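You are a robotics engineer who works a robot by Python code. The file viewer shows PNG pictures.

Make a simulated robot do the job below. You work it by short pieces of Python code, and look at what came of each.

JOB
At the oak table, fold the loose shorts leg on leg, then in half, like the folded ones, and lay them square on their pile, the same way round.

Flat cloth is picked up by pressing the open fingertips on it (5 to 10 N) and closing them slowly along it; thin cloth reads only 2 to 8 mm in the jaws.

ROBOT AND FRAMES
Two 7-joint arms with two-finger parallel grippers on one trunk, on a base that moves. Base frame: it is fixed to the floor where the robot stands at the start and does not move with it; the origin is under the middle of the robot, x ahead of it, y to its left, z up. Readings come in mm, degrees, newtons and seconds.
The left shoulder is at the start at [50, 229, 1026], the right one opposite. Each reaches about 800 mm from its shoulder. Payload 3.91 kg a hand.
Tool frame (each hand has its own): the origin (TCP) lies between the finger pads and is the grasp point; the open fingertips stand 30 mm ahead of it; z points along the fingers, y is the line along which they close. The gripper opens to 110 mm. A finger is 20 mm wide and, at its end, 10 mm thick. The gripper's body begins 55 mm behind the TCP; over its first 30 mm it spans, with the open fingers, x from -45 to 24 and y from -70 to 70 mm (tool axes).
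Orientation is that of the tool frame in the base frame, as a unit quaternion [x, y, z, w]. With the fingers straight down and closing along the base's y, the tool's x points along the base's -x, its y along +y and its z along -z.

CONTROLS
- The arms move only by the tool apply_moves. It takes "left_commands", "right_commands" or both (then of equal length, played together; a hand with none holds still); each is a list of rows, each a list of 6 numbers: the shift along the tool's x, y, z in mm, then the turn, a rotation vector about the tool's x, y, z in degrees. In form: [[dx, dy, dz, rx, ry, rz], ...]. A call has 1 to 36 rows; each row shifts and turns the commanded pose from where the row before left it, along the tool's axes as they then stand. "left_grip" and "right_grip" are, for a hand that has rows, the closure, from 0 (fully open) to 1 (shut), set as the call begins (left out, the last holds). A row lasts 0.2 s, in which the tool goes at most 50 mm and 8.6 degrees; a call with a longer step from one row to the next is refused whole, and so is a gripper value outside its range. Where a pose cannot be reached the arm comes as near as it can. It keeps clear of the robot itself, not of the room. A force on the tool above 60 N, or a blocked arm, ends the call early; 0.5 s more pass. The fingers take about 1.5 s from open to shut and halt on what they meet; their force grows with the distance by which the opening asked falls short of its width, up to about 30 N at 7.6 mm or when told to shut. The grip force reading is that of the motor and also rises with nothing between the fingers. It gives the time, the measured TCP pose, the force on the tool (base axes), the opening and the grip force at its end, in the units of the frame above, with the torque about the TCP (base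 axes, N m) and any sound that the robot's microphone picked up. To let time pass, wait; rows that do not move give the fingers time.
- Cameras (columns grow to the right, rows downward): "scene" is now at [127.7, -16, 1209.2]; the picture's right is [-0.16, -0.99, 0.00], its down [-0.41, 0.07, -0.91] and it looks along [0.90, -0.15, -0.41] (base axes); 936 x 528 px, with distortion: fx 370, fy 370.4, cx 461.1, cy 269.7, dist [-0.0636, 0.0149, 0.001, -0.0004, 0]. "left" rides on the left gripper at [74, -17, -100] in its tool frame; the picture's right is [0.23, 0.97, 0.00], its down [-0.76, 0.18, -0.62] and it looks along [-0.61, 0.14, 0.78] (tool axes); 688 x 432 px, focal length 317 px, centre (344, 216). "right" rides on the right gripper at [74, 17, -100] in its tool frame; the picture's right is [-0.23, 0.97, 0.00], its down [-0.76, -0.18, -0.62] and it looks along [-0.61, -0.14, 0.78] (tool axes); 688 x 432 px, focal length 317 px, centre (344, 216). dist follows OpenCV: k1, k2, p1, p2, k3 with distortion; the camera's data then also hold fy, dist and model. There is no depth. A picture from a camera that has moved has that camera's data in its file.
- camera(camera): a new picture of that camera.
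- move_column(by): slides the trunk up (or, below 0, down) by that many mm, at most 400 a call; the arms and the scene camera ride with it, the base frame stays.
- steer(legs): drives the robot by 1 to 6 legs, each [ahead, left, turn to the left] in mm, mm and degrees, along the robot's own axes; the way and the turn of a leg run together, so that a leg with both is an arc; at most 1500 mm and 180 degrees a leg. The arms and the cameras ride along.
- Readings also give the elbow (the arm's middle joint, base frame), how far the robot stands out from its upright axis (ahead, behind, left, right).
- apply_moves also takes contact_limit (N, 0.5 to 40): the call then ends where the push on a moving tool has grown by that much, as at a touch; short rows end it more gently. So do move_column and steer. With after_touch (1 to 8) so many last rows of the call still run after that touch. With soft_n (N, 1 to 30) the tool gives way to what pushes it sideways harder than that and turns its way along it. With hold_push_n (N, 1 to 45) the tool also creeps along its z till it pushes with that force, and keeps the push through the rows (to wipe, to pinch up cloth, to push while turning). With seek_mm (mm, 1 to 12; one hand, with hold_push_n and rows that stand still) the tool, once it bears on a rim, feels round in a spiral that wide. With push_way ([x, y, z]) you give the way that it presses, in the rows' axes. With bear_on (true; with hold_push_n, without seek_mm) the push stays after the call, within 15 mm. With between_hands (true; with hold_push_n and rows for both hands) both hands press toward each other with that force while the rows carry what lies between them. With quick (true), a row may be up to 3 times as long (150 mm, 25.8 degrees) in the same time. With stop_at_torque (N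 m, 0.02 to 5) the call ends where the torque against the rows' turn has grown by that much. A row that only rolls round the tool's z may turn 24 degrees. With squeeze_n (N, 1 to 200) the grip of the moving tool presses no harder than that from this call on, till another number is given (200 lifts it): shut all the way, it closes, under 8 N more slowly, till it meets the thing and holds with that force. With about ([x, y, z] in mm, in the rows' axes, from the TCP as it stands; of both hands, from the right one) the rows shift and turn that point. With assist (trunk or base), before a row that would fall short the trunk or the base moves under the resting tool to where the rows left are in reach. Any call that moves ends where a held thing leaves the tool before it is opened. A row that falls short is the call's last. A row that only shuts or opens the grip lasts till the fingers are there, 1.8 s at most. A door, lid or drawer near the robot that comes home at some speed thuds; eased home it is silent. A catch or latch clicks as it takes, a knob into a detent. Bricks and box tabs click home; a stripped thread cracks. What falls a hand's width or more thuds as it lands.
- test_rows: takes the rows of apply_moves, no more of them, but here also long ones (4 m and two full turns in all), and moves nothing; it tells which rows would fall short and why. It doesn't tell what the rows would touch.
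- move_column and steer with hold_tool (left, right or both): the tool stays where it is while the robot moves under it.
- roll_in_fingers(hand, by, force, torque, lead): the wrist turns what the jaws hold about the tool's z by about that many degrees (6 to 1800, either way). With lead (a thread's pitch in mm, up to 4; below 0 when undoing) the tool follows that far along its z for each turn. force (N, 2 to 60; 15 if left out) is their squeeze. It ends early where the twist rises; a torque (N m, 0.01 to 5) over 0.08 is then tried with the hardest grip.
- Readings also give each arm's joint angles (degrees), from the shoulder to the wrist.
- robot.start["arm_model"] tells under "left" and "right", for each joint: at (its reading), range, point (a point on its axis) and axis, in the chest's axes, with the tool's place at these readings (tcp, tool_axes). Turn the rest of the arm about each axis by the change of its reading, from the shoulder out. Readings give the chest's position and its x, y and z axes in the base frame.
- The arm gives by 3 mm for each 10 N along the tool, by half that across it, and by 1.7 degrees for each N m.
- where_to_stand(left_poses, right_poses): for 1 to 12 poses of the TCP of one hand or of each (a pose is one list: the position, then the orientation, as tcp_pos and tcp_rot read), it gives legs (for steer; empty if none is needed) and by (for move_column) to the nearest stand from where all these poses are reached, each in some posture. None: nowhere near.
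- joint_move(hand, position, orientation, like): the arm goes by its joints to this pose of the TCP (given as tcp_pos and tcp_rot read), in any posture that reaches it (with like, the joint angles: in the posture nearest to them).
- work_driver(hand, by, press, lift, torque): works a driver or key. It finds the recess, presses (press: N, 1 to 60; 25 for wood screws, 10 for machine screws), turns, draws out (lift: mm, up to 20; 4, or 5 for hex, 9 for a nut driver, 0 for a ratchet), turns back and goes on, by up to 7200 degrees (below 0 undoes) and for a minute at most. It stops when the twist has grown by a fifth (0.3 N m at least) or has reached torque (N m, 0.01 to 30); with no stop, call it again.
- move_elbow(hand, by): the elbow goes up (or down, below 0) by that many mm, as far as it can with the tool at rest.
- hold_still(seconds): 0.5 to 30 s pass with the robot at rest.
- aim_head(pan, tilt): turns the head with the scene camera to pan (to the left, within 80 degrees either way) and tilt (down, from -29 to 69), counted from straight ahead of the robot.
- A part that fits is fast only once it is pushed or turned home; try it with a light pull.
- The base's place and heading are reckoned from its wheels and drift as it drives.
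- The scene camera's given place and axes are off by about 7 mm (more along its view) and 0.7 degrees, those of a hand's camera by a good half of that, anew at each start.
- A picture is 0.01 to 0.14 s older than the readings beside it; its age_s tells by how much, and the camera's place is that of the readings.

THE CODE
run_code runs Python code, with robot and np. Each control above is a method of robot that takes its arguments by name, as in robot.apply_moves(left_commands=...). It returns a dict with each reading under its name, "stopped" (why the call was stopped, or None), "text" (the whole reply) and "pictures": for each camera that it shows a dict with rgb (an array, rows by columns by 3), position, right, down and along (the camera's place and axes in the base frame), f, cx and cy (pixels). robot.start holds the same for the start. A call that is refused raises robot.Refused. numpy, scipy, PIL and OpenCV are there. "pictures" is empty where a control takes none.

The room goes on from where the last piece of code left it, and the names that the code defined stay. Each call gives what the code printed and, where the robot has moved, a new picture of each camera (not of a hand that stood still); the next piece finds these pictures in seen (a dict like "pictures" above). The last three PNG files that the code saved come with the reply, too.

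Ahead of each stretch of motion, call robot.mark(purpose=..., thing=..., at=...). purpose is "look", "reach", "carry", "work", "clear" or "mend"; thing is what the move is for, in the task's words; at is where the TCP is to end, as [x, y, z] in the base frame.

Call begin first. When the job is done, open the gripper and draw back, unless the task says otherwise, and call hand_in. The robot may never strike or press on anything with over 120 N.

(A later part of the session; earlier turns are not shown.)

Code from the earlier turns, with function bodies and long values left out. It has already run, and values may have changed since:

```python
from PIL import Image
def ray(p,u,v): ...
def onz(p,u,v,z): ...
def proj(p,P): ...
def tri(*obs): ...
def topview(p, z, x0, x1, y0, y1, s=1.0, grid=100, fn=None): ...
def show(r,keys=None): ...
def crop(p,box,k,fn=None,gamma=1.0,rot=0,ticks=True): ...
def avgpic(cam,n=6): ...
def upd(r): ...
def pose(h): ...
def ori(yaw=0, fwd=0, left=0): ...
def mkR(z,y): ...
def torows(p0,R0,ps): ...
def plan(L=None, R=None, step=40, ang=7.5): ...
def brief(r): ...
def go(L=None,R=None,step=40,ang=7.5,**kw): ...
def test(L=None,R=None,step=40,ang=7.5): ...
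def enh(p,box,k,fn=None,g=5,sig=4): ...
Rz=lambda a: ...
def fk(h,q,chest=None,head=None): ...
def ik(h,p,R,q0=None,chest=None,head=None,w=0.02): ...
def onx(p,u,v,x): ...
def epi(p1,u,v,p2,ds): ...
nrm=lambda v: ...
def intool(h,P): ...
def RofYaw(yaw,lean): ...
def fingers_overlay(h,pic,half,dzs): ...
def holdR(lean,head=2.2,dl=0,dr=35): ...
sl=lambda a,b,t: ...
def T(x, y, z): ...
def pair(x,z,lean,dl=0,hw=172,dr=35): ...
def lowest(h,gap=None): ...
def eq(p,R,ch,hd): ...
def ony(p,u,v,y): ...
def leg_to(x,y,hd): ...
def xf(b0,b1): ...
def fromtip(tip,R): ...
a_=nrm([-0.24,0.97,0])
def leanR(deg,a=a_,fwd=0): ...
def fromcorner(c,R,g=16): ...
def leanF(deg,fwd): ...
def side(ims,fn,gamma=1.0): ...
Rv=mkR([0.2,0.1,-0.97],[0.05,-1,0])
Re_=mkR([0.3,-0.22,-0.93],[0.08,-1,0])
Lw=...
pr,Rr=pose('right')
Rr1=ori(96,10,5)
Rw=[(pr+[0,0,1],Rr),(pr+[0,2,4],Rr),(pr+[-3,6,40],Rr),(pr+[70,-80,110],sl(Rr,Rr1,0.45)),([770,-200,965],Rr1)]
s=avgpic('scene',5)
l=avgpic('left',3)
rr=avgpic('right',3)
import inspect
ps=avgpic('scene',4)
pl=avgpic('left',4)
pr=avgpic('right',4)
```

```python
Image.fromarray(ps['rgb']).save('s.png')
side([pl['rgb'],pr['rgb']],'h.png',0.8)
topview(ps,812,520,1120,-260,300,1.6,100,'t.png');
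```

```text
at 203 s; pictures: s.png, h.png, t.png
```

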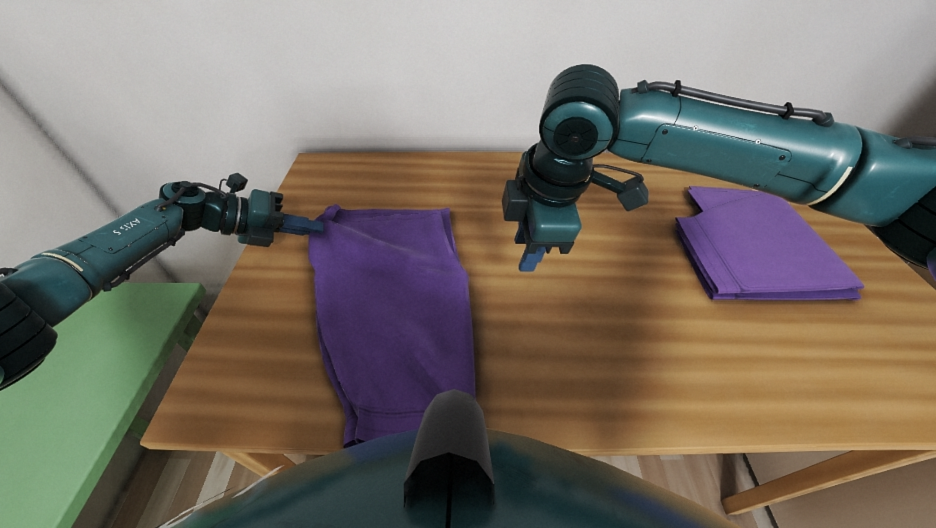

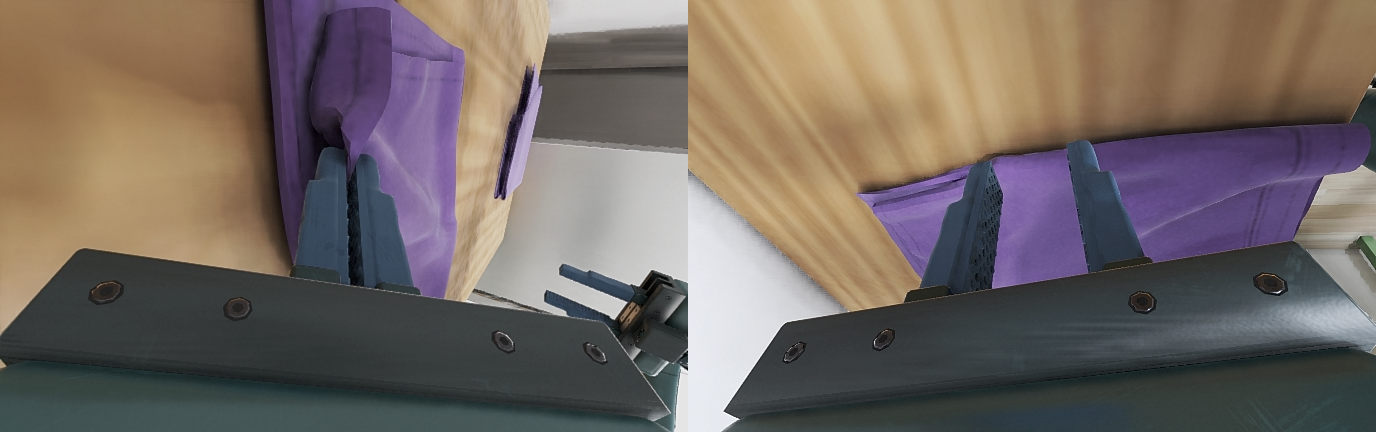

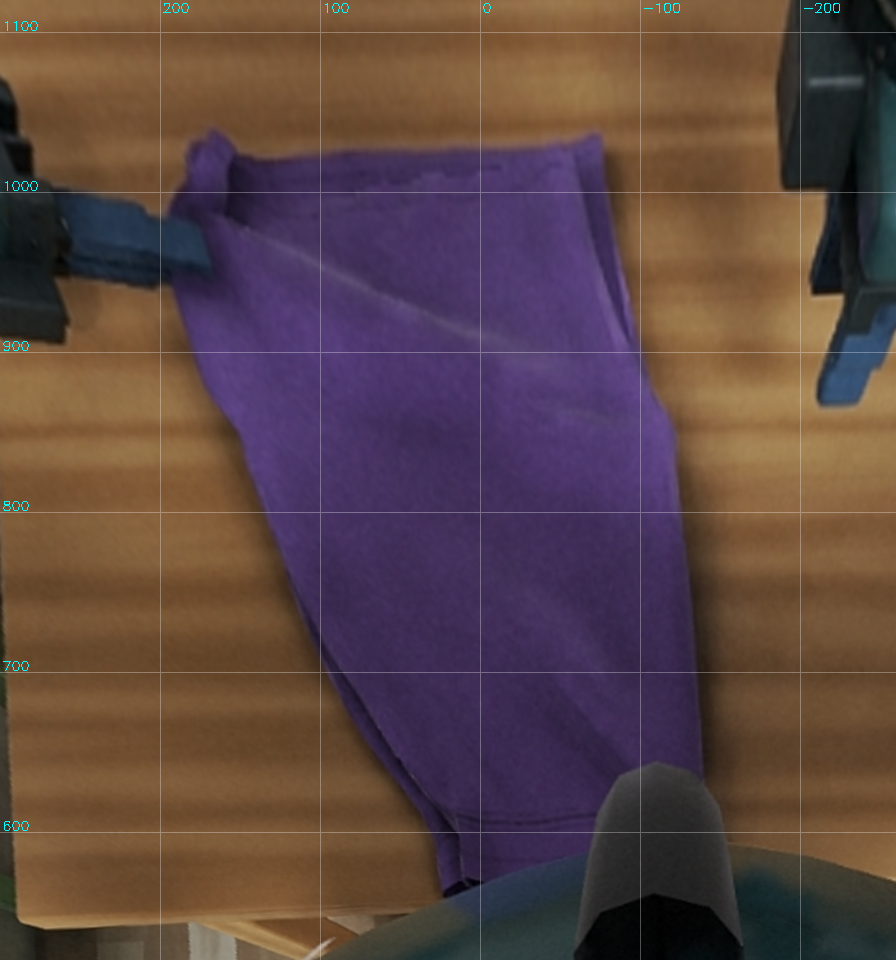

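```python
crop(pl,(230,0,500,260),4,'a.png',0.7)
crop(ps,(270,180,470,290),6,'b.png',0.7)
crop(ps,(660,170,880,320),5,'c.png',0.7)
print(pl['position'],pl['right'],pl['down'],pl['along'])
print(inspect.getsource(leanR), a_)
```

```text
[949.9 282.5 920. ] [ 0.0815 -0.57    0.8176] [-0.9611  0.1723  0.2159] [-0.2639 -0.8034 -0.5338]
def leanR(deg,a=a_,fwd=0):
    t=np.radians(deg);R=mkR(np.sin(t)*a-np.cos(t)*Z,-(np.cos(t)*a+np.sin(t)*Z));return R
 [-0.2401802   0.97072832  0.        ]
at 203 s; pictures: a.png, b.png, c.png
```

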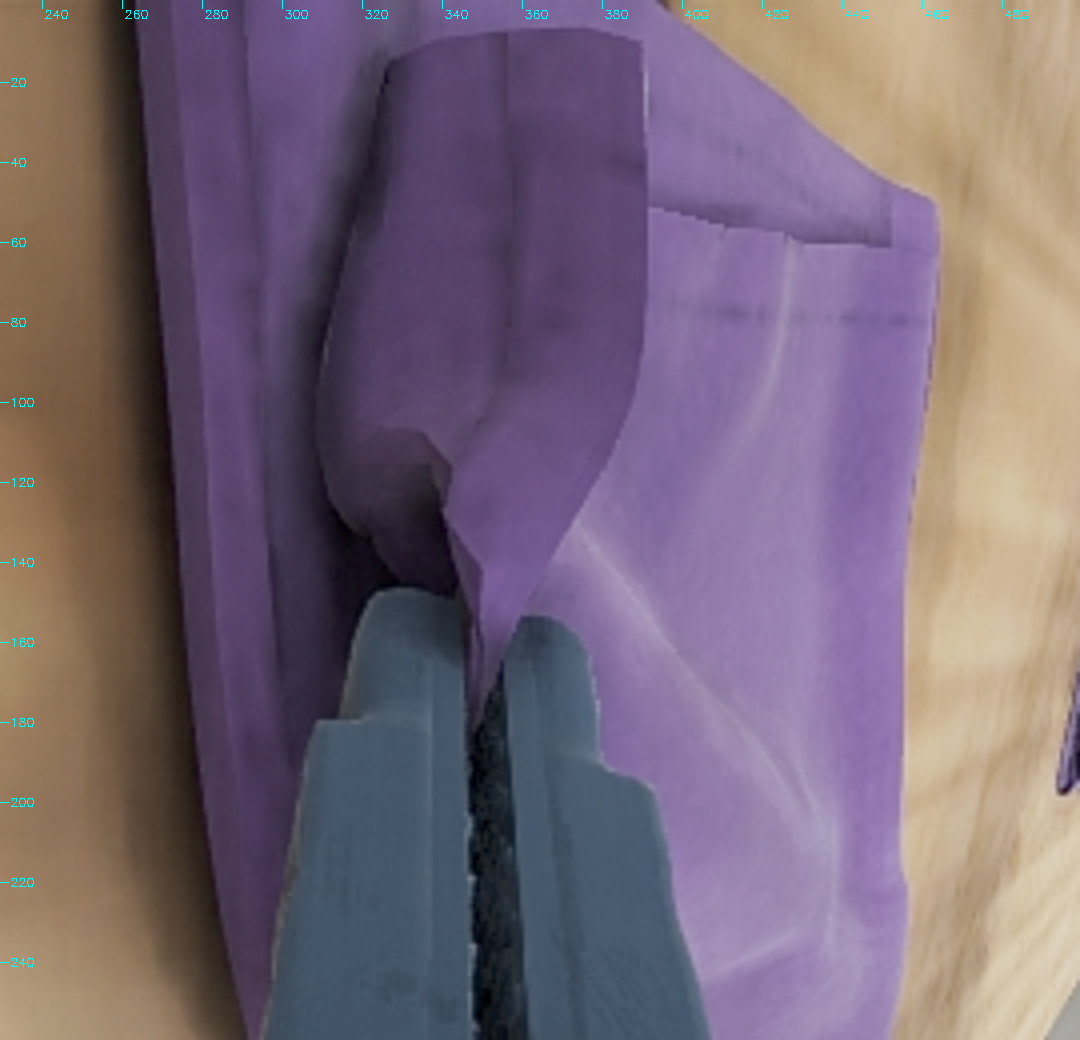

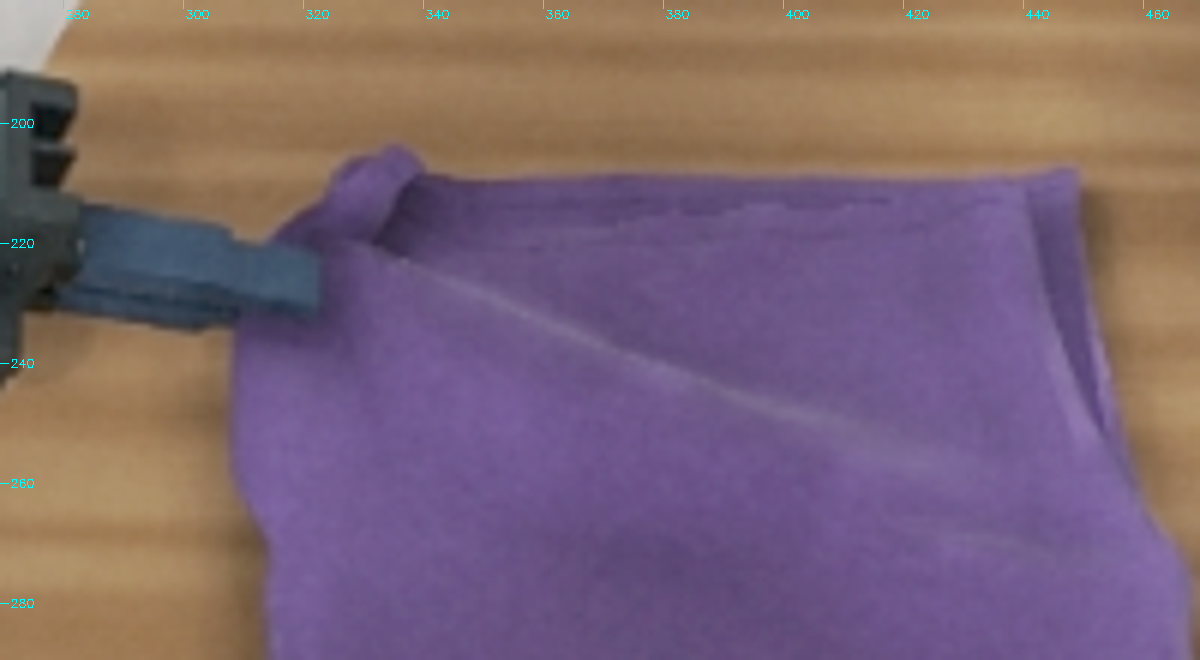

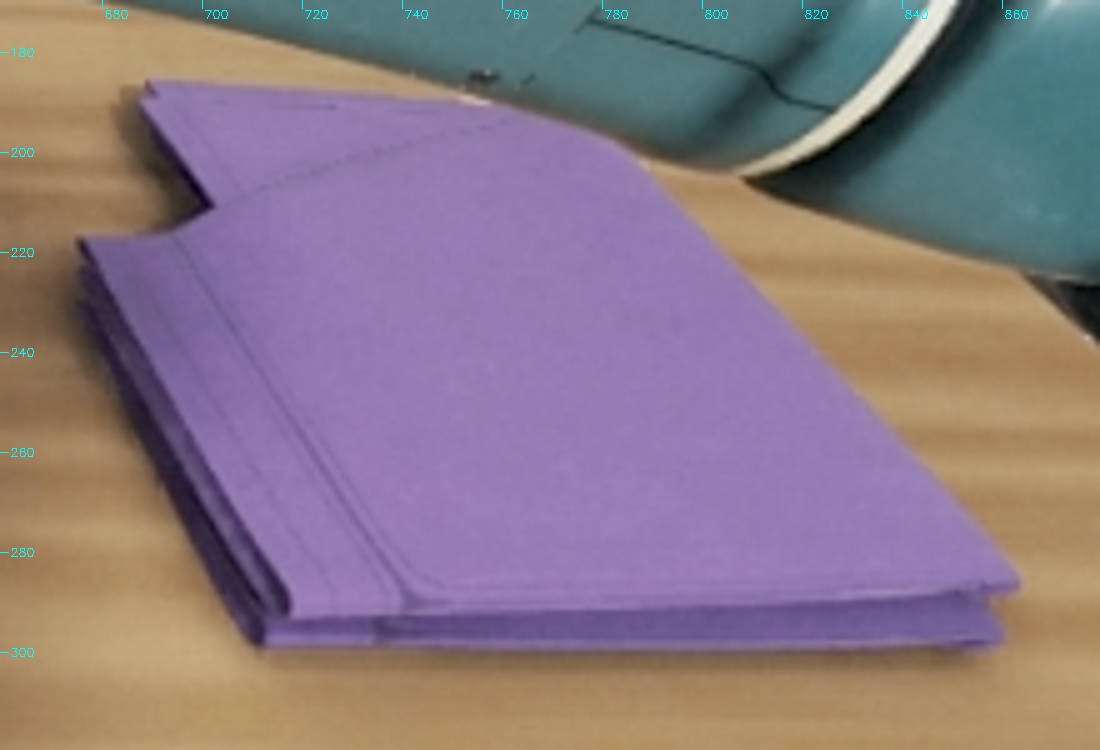

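```python
print(tri((pl,390,10),(ps,337,204)))
print(tri((pl,390,10),(ps,339,207)))
print(tri((pl,326,16),(ps,326,210)))
print(tri((pl,386,108),(ps,333,219)))
print(tri((pl,463,50),(ps,449,207.5)),tri((pl,452,61),(ps,440,213)))
for uv in [(326,16),(310,100),(320,132),(392,52),(430,60),(262,0),(272,130),(290,250)]:
    print(uv,onz(pl,*uv,812).round())
print(lowest('left'))
for d,f in((-54,20),(-65,15),(-70,10)):
    R=leanF(d,f);print(R.apply([0,0,1]).round(2),R.apply([0,1,0]).round(2),ik('left',*fromtip((950,160,865),R)))
```

```text
(array([1000.8,  144.7,  842.6]), [0.9, 0.9])
(array([1000.6,  141.1,  838.5]), [3.4, 3.4])
(array([994.2, 169.4, 829.2]), [1.4, 1.4])
(array([959.1, 140. , 841.8]), [3.0, 3.0])
(array([1037.4,  -75.1,  810.7]), [0.5, 0.5]) (array([1023.5,  -57.3,  806.9]), [0.3, 0.3])
(326, 16) [1001.  150.  812.]
(310, 100) [962. 158. 812.]
(320, 132) [947. 149. 812.]
(392, 52) [1001.   80.  812.]
(430, 60) [1010.   13.  812.]
(262, 0) [995. 189. 812.]
(272, 130) [947. 182. 812.]
(290, 250) [887. 168. 812.]
823.9163259856647
[ 0.39 -0.74 -0.55] [-0.13 -0.64  0.76] (array([ 65.,  40., -71.,  43., -46.,  62., -20.]), 0.0, 0.0)
[ 0.32 -0.85 -0.41] [-0.13 -0.47  0.88] (array([ 68.,  25., -66.,   8., -40.,  83., -33.]), 1.7, 0.6)
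[ 0.28 -0.9  -0.34] [-0.08 -0.37  0.93] (array([ 67.,  25., -65.,   8., -38.,  85., -30.]), 9.3, 3.4)
at 203 s; pictures: none, as the robot has not moved
```

```python
R=leanF(-54,20)
robot.mark(purpose='work',thing='loose shorts',at=fromtip((946,158,828),R)[0].round().tolist())
go(L=[fromtip((946,158,838),R),fromtip((946,158,828),R)],step=10)
robot.mark(purpose='clear',thing='loose shorts',at=fromtip((945,190,872),leanF(-40,20))[0].round().tolist())
p=pose('left')[0]
go(L=[(p+[0,0,2],R),(p+[0,0,4],R),(p+[0,0,5],R),fromtip((937,184,848),R),fromtip((945,190,872),leanF(-40,20))],step=14,left_grip=1-16/110)
ps=avgpic('scene',4); pl=avgpic('left',4)
crop(pl,(200,0,520,260),3.5,'a.png',0.7)
crop(ps,(270,160,470,290),6,'b.png',0.7)
topview(ps,812,520,1120,-260,300,1.6,100,'t.png');
```

```text
t 204.0 stopped: None
  left [934.8, 180.4, 844.8] z [ 0.38 -0.74 -0.56] y [-0.13 -0.64  0.76] F [-0.7, -0.1, -0.8] gap 2.4 30.0 J [63, 37, -70, 36, -45, 63, -26] elb [578.0, 276.9, 1036.9]
  right [769.6, -200.3, 967.1] z [ 0.17  0.08 -0.98] y [-0.98 -0.1  -0.18] F [0.1, 0.3, -0.3] gap 33.2 0.1 J [86, 34, -85, 108, 79, -87, -19] elb [652.2, -504.1, 1135.0]
  chest [314.7, -136.5, 1150.9] [313.9, -138.3, 2.8]
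t 206.3 stopped: None
  left [932.2, 206.6, 893.6] z [ 0.41 -0.56 -0.71] y [-0.03 -0.79  0.61] F [-0.1, 0.6, -0.4] gap 15.7 0.0 J [71, 47, -79, 55, -59, 55, -4] elb [558.0, 318.9, 1082.0]
  right [769.5, -200.2, 967.1] z [ 0.17  0.08 -0.98] y [-0.98 -0.1  -0.18] F [-0.3, 0.7, -0.3] gap 33.2 0.1 J [86, 34, -85, 108, 79, -87, -19] elb [651.9, -504.2, 1133.9]
  chest [314.7, -136.3, 1150.9] [313.9, -138.3, 2.8]
at 206 s; pictures: scene, left, a.png, b.png, t.png
```

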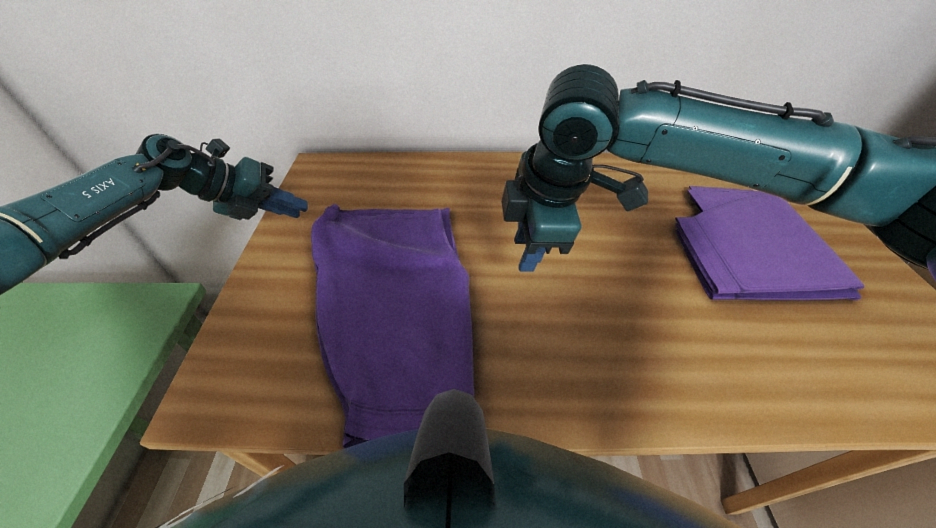

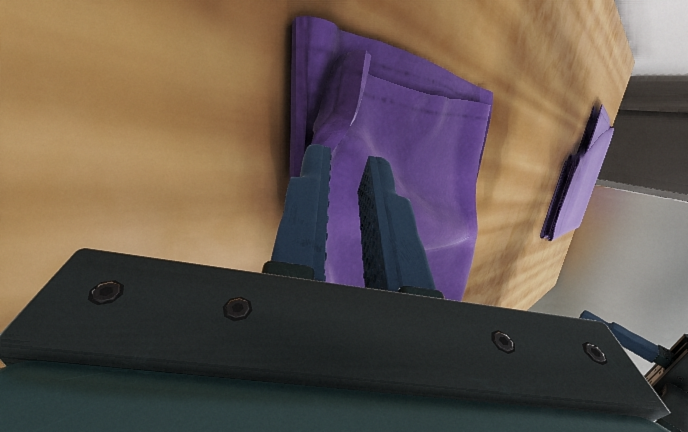

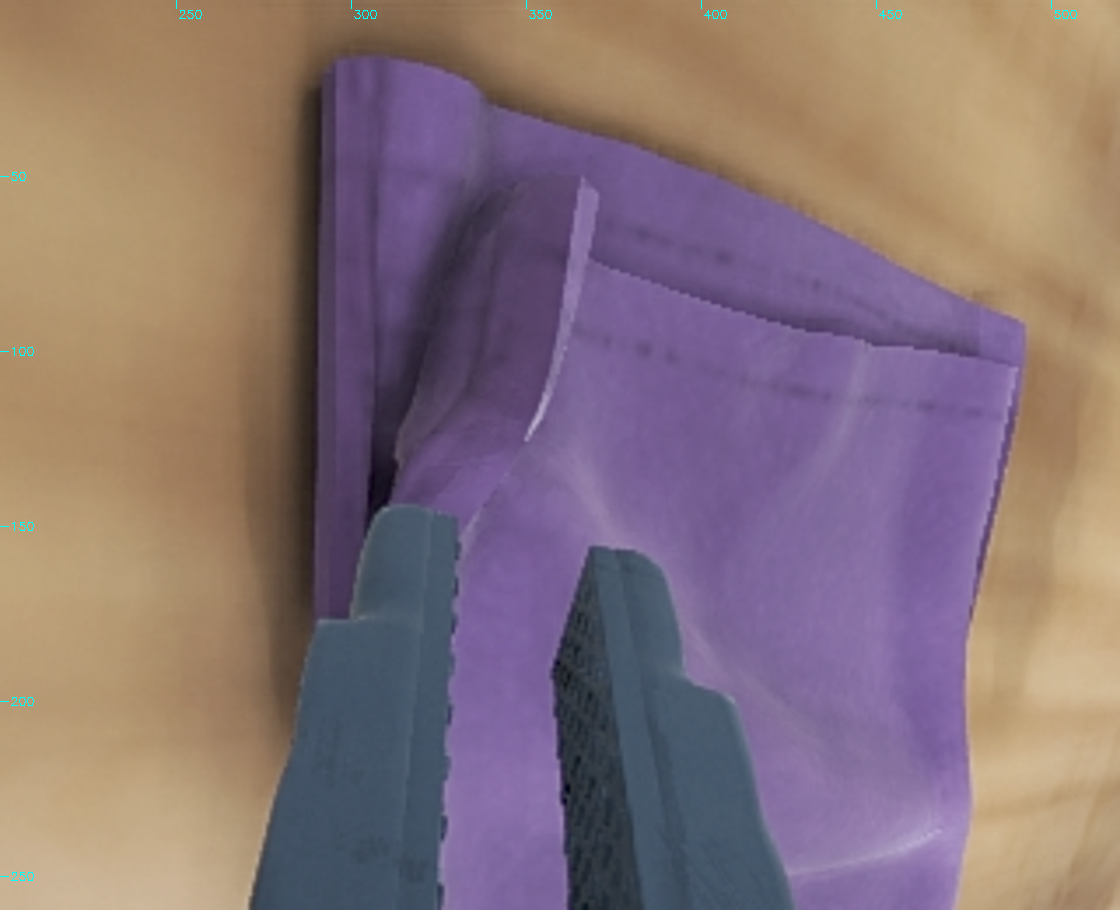

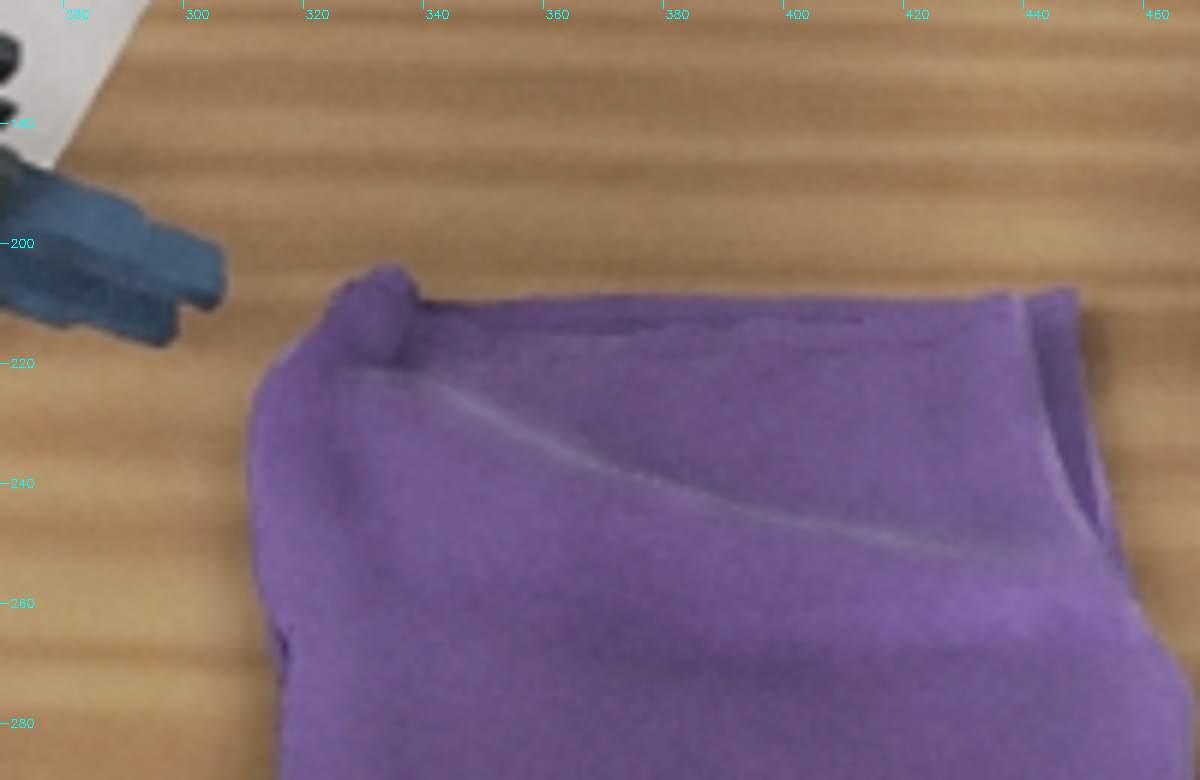

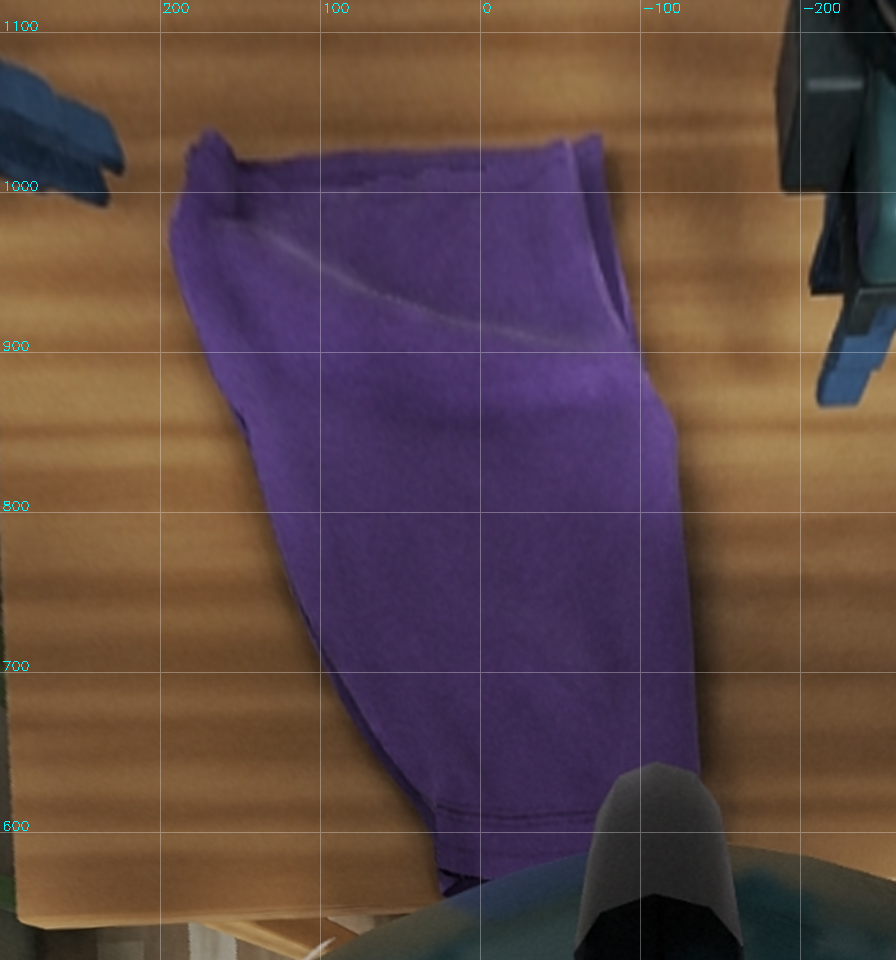

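```python
print(tri((pl,366,50),(ps,335,203.5)))
print(tri((pl,370,54),(ps,339,207)))
print(tri((pl,350,125),(ps,331,220)))
print(tri((pl,296,17),(ps,326,209)))
print(tri((pl,492,92),(ps,449,207.5)),tri((pl,490,104),(ps,439,208)))
for uv in [(292,20),(305,16),(338,28),(345,53),(325,85),(313,130),(368,73),(440,96),(290,170)]:
    print(uv,onz(pl,*uv,812).round(),onz(pl,*uv,822).round())
print(pl['position'])
for d,f in((-20,20),(-10,20),(0,20),(-10,28)):
    R=leanF(d,f);print(R.apply([0,0,1]).round(2),R.apply([0,1,0]).round(2),ik('left',*fromtip((992,152,825),R)))
for d,f in((-50,20),(-45,28)):
    R=leanF(d,f);print(R.apply([0,0,1]).round(2),R.apply([0,1,0]).round(2),ik('left',*fromtip((1010,170,825),R)))
```

```text
(array([1009.3,  153.4,  835.2]), [0.5, 0.5])
(array([1008.7,  145.6,  829.2]), [1.4, 1.4])
(array([966.3, 150.3, 829.2]), [0.2, 0.2])
(array([1020.3,  184. ,  808.7]), [2.9, 2.9])
(array([1037.4,  -74.9,  810.1]), [0.9, 0.9]) (array([1021.3,  -55.8,  820.5]), [1.1, 1.1])
(292, 20) [1014.  191.  812.] [1011.  197.  822.]
(305, 16) [1019.  183.  812.] [1015.  189.  822.]
(338, 28) [1021.  158.  812.] [1018.  166.  822.]
(345, 53) [1010.  149.  812.] [1007.  158.  822.]
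(325, 85) [988. 161. 812.] [986. 169. 822.]
(313, 130) [959. 165. 812.] [959. 173. 822.]
(368, 73) [1004.  126.  812.] [1001.  136.  822.]
(440, 96) [1010.   30.  812.] [1007.   46.  822.]
(290, 170) [932. 178. 812.] [934. 185. 822.]
[957.5 293.8 980.1]
[ 0.39 -0.25 -0.88] [ 0.11 -0.94  0.32] (array([ 78.,  31., -93.,  45., -78.,  50.,  17.]), 0.0, 0.0)
[ 0.37 -0.09 -0.93] [ 0.18 -0.97  0.16] (array([ 81.,  28., -98.,  47., -89.,  53.,  29.]), 0.0, 0.0)
[ 0.33  0.08 -0.94] [ 0.24 -0.97  0.  ] (array([  83.,   23., -103.,   45.,  -96.,   58.,   38.]), 0.0, 0.0)
[ 0.49 -0.06 -0.87] [ 0.16 -0.98  0.15] (array([  78.,   33.,  -95.,   58., -104.,   47.,   40.]), 0.0, 0.0)
[ 0.4  -0.69 -0.6 ] [-0.1  -0.69  0.72] (array([ 71.,  21., -78.,   8., -41.,  65., -32.]), 15.1, 5.1)
[ 0.49 -0.61 -0.62] [-0.15 -0.77  0.62] (array([ 70.,  21., -70.,   8., -50.,  61., -37.]), 2.5, 0.8)
at 206 s; pictures: none, as the robot has not moved
```

```python
Rc=ori(186,24,-8)
print(Rc.apply([0,0,1]).round(2),Rc.apply([0,1,0]).round(2))
Rl=ori(186,28,-42);print(Rl.apply([0,0,1]).round(2),Rl.apply([0,1,0]).round(2))
print(ik('left',*fromtip((997,156,821),Rc)),ik('left',*fromtip((1008,174,826),Rl)))
test(L=[fromtip((986,158,852),Rc),fromtip((997,156,821),Rc),fromtip((1008,174,826),Rl)])
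robot.mark(purpose='reach',thing='loose shorts',at=fromtip((997,156,821),Rc)[0].round().tolist())
go(L=[fromtip((986,159,852),Rc)],left_grip=1-36/110)
ps=avgpic('scene',4); pl2=avgpic('left',4)
crop(pl2,(200,0,520,260),3.5,'a.png',0.7)
crop(ps,(270,140,470,270),6,'b.png',0.7);
print(proj(pl2,[(1009,153,835),(966,150,829),(997,156,821)]))
```

```text
[ 0.41 -0.14 -0.9 ] [ 0.07 -0.98  0.18]
[ 0.43 -0.64 -0.64] [-0.07 -0.73  0.68]
(array([ 79.,  29., -97.,  46., -86.,  50.,  20.]), 0.0, 0.0) (array([ 71.,  21., -74.,   8., -48.,  64., -31.]), 9.1, 3.1)
left hand would fall short: row 10 (row 10: the arm is stretched; short by 7.0 mm and 6.0 degrees; the last pose is in reach with the trunk moved by -100.0 mm; with assist the robot looks for a place from which the rows are in reach)
t 207.5 stopped: None
  left [974.3, 164.2, 878.8] z [ 0.4  -0.13 -0.91] y [ 0.07 -0.98  0.17] F [-0.6, 0.6, -0.6] gap 35.7 0.0 J [85, 33, -101, 54, -85, 51, 24] elb [614.9, 260.9, 1120.1]
  right [769.5, -200.1, 967.5] z [ 0.17  0.08 -0.98] y [-0.98 -0.1  -0.18] F [0.0, 0.6, -0.6] gap 33.2 0.1 J [86, 34, -85, 108, 80, -87, -19] elb [652.9, -504.1, 1133.0]
  chest [314.7, -136.1, 1147.0] [313.9, -138.3, 2.8]
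[[360.5167263  122.10717268]
 [340.34001081 200.29027554]
 [341.73057486 141.45828214]]
at 207 s; pictures: scene, left, a.png, b.png
```

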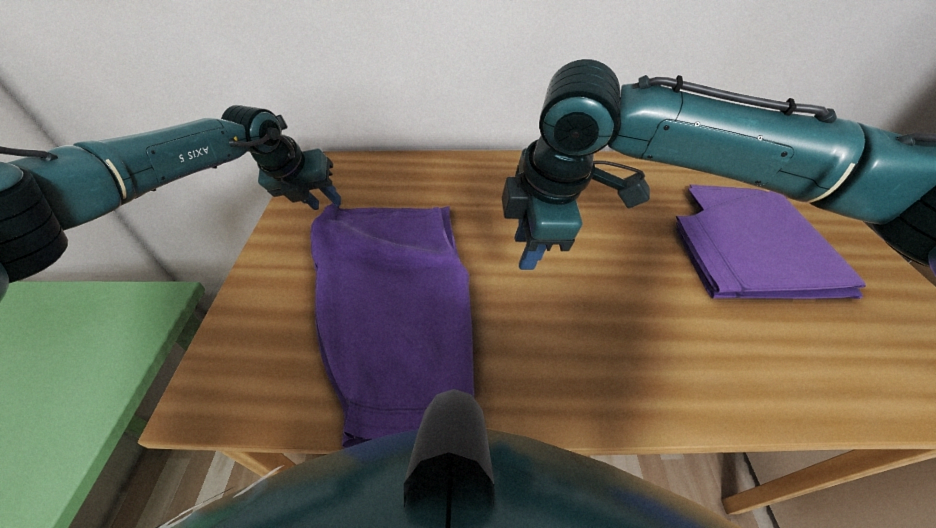

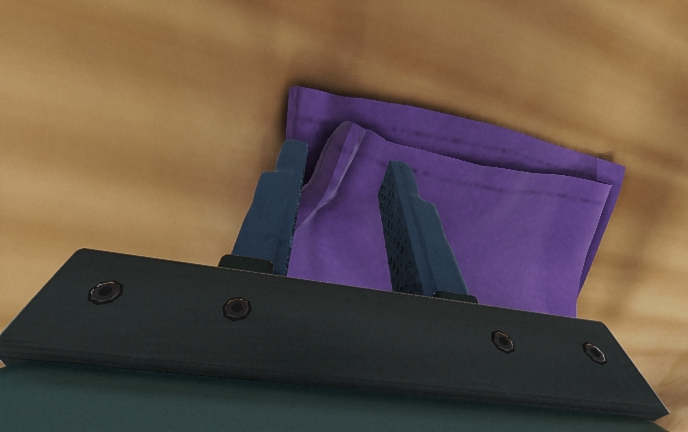

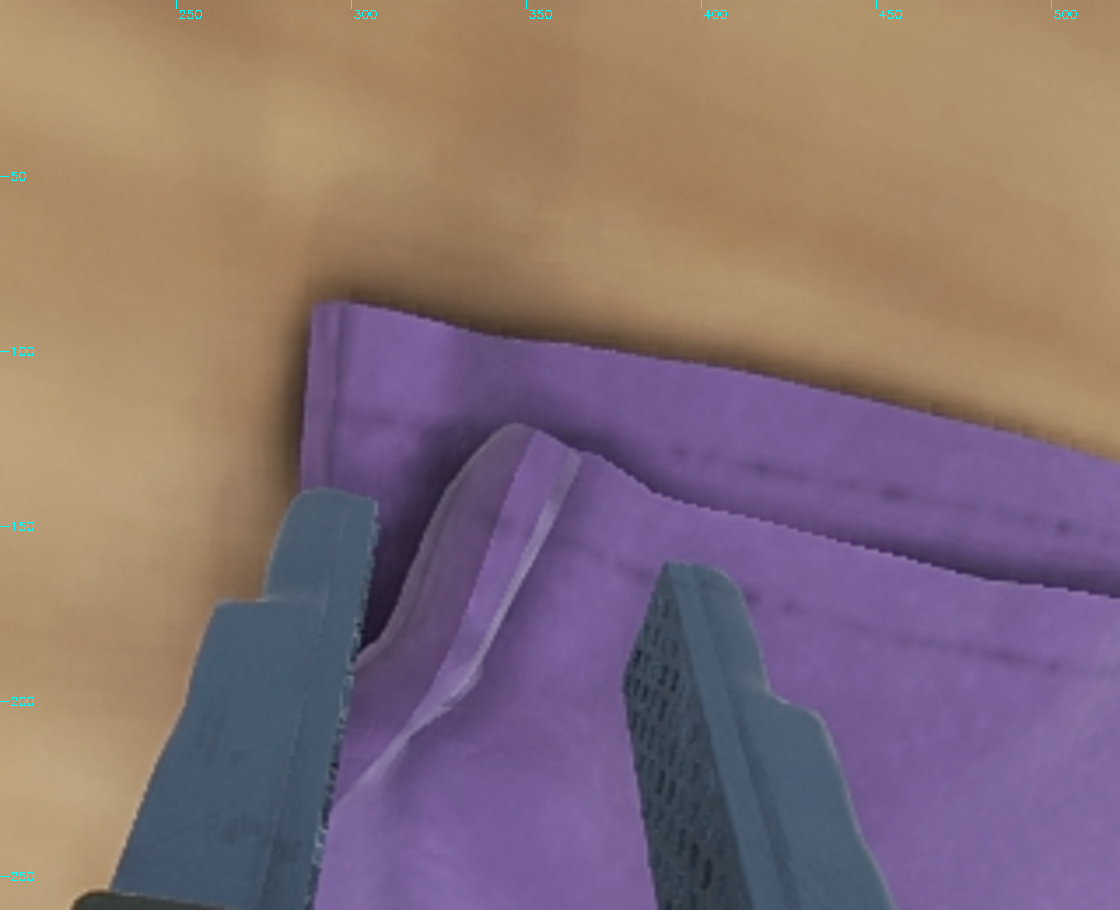

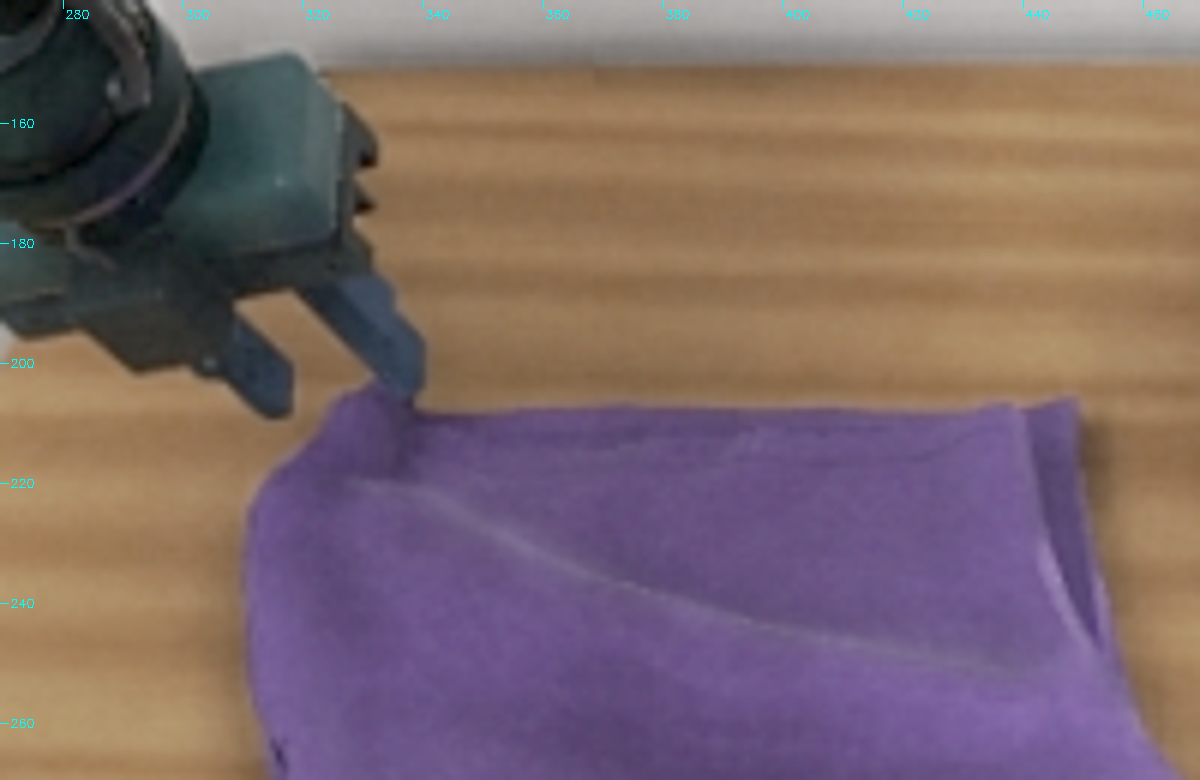

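```python
print('hook top',tri((pl,366,50),(pl2,352,123)))
print('hook end',tri((pl,370,54),(pl2,365,130)))
print('near',tri((pl,350,125),(pl2,333,198)))
print('bot corner',tri((pl,296,17),(pl2,289,86)),tri((pl,308,16),(pl2,298,86)))
print('inner',tri((pl,492,92),(pl2,625,166)),tri((pl,490,104),(pl2,612,184)))
for uv in [(325,142),(310,180),(386,140),(480,165),(347,121)]:
    print(uv,onz(pl2,*uv,812).round(),onz(pl2,*uv,822).round())
print(pl2['position'])
crop(pl2,(280,70,420,240),7,'a.png',0.7);
```

```text
hook top (array([1007.1,  158.7,  840.2]), [0.0, 0.0])
hook end (array([1006.8,  150.3,  836. ]), [1.0, 1.0])
near (array([966.8, 155.8, 834.7]), [0.8, 0.8])
bot corner (array([1016.5,  189.4,  813.3]), [0.4, 0.4]) (array([1017.5,  185.6,  818.8]), [0.3, 0.3])
inner (array([1039.4,  -84.8,  804.5]), [0.4, 0.4]) (array([1021.8,  -61.9,  816.7]), [0.0, 0.0])
(325, 142) [994. 163. 812.] [994. 165. 822.]
(310, 180) [971. 166. 812.] [972. 168. 822.]
(386, 140) [1005.  127.  812.] [1005.  131.  822.]
(480, 165) [1007.   56.  812.] [1006.   64.  822.]
(347, 121) [1009.  154.  812.] [1008.  156.  822.]
[999.8 203.8 995. ]
at 207 s; pictures: a.png
```

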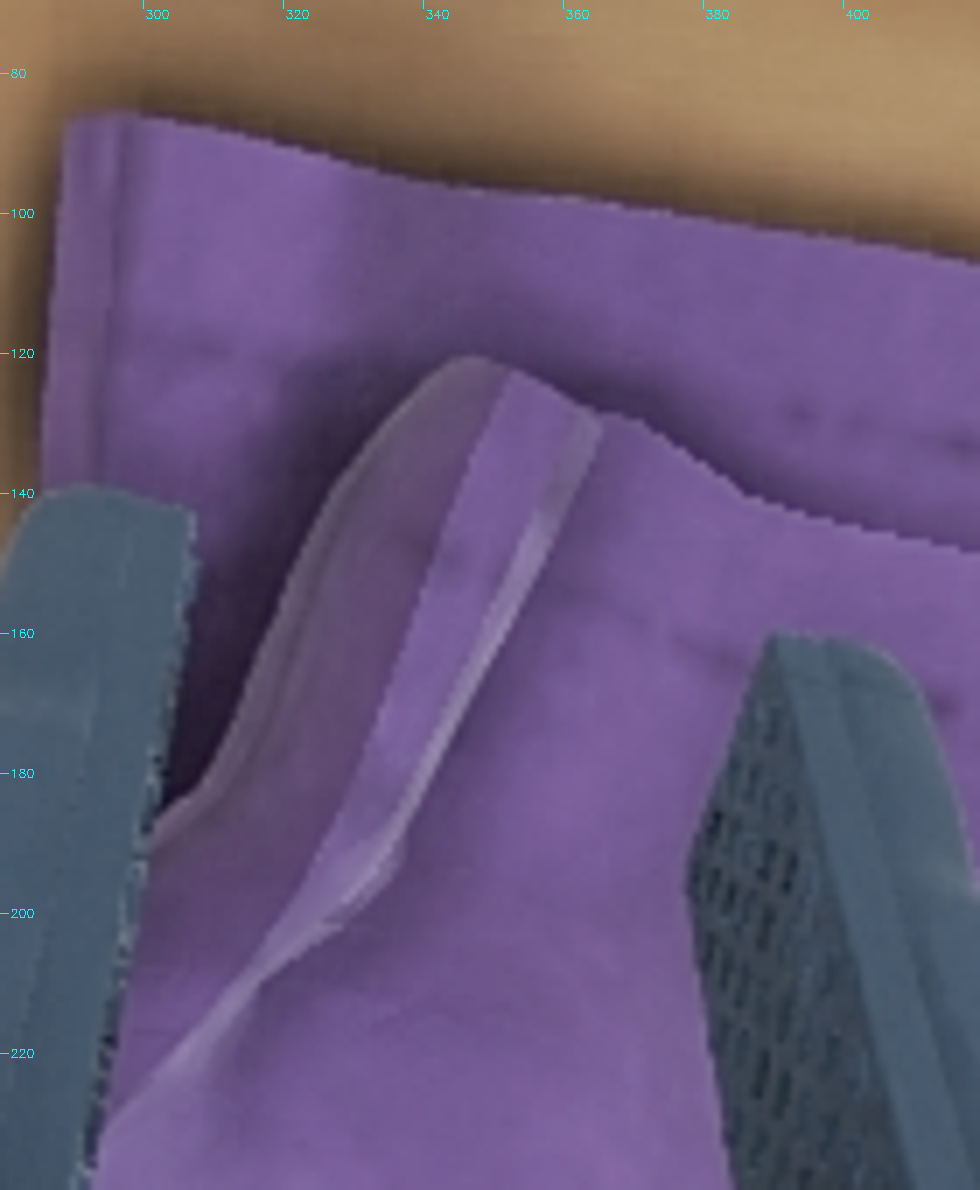

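```python
for f,l in((34,-38),(38,-40),(32,-32)):
    Rl=ori(186,f,l);print(Rl.apply([0,0,1]).round(2),Rl.apply([0,1,0]).round(2),ik('left',*fromtip((1006,176,826),Rl)))
Rc=ori(186,26,-3)
go(L=[fromtip((996,160,824),Rc)],step=12)
p,_=pose('left')
robot.mark(purpose='work',thing='loose shorts',at=p.round().tolist())
r=upd(robot.apply_moves(left_commands=[[0]*6]*3,left_grip=1));brief(r)
pl2=avgpic('left',4);crop(pl2,(240,70,440,260),5,'a.png',0.7);
```

```text
[ 0.52 -0.58 -0.63] [-0.1  -0.77  0.63] (array([ 67.,  28., -69.,  23., -54.,  56., -27.]), 0.0, 0.0)
[ 0.57 -0.6  -0.57] [-0.13 -0.75  0.65] (array([ 64.,  31., -66.,  28., -52.,  52., -29.]), 0.0, 0.0)
[ 0.5 -0.5 -0.7] [-0.06 -0.83  0.55] (array([ 69.,  31., -75.,  31., -60.,  52., -17.]), 0.0, 0.0)
t 208.6 stopped: None
  left [982.5, 160.7, 851.0] z [ 0.44 -0.05 -0.9 ] y [ 0.08 -0.99  0.1 ] F [-0.4, 0.5, -0.5] gap 35.7 0.0 J [84, 30, -105, 52, -91, 47, 29] elb [622.0, 246.0, 1111.1]
  right [769.5, -200.3, 967.1] z [ 0.17  0.08 -0.98] y [-0.98 -0.1  -0.18] F [-0.1, 0.4, -0.6] gap 33.2 0.0 J [86, 34, -85, 108, 80, -87, -19] elb [652.9, -504.1, 1133.0]
  chest [314.8, -136.2, 1147.1] [313.9, -138.3, 2.8]
t 209.9 stopped: None
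  left [982.6, 160.4, 851.0] z [ 0.44 -0.05 -0.9 ] y [ 0.08 -0.99  0.09] F [-0.4, 0.5, -0.6] gap 2.4 30.0 J [84, 30, -105, 52, -91, 47, 29] elb [622.0, 246.0, 1111.1]
  right [769.5, -200.3, 967.1] z [ 0.17  0.08 -0.98] y [-0.98 -0.1  -0.18] F [0.1, 0.7, -0.3] gap 33.2 0.1 J [86, 34, -85, 108, 80, -87, -19] elb [652.9, -504.1, 1133.0]
  chest [314.8, -136.3, 1147.1] [313.9, -138.3, 2.8]
at 210 s; pictures: scene, left, a.png
```

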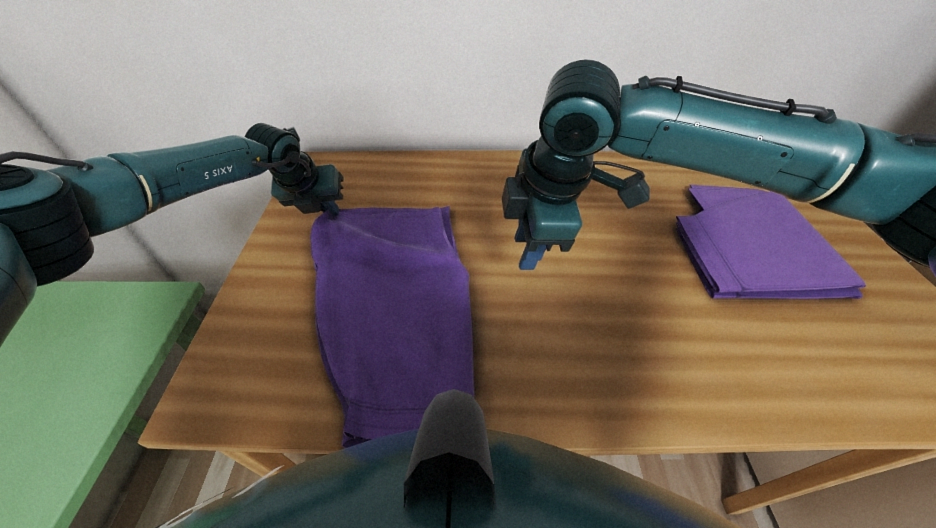

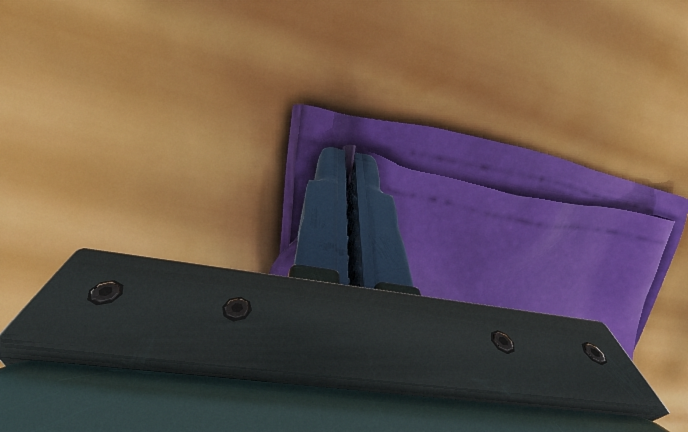

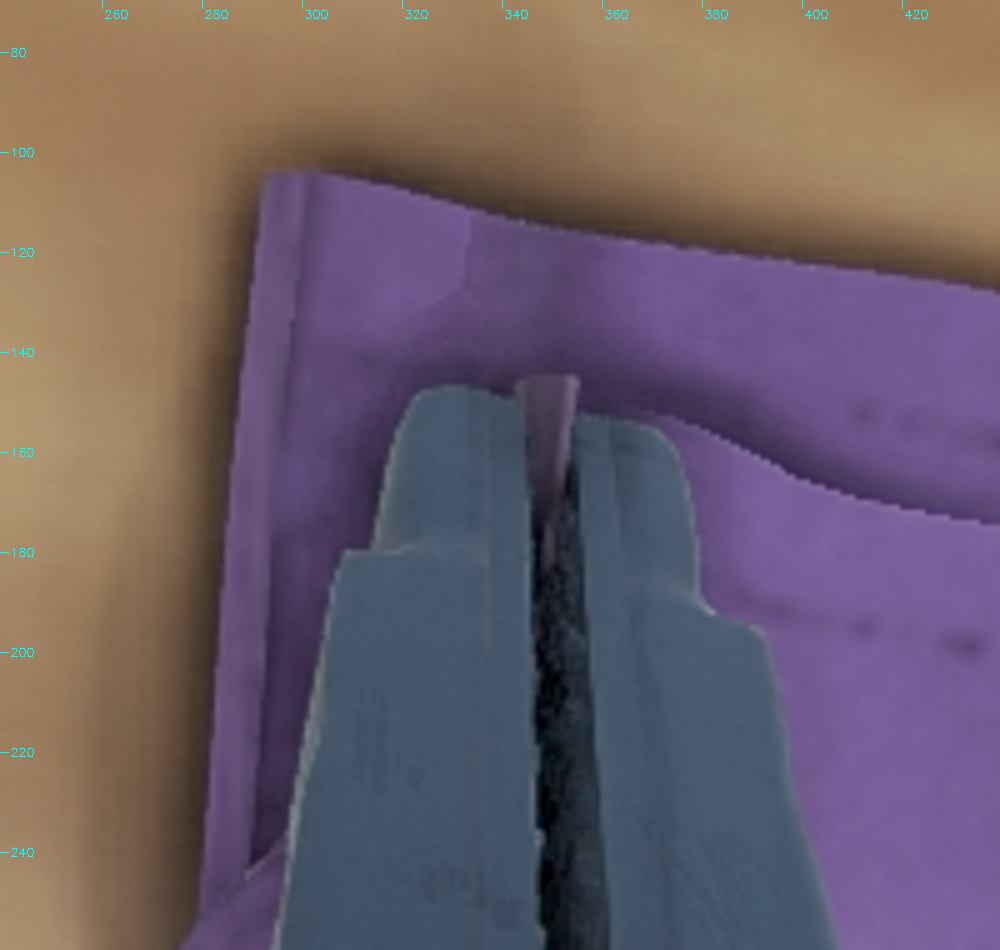

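```python
Rl=ori(186,31,-40);print(ik('left',*fromtip((1008,177,827),Rl)))
robot.mark(purpose='work',thing='loose shorts',at=fromtip((1008,177,827),Rl)[0].round().tolist())
go(L=[fromtip((1004,172,832),sl(Rc,Rl,0.5)),fromtip((1008,177,827),Rl)],step=8,ang=6)
ps=avgpic('scene',4);pl2=avgpic('left',4);crop(pl2,(220,40,520,300),3.5,'a.png',0.7);crop(ps,(270,160,480,290),6,'b.png',0.7);print(lowest('left'))
```

```text
(array([ 71.,  21., -70.,   8., -51.,  63., -32.]), 3.5, 1.2)
t 212.0 stopped: None
  left [991.9, 193.2, 847.9] z [ 0.48 -0.57 -0.67] y [-0.07 -0.78  0.62] F [-0.7, 0.5, -0.4] gap 2.4 30.0 J [72, 20, -86, 6, -39, 63, -32] elb [632.9, 195.9, 1060.0]
  right [769.3, -200.1, 966.7] z [ 0.17  0.08 -0.98] y [-0.98 -0.1  -0.18] F [-0.3, 0.3, -0.6] gap 33.2 0.0 J [86, 34, -85, 108, 80, -87, -19] elb [652.9, -504.1, 1133.0]
  chest [314.6, -136.2, 1148.1] [313.9, -138.2, 2.8]
816.7795605671006
at 212 s; pictures: scene, left, a.png, b.png
```

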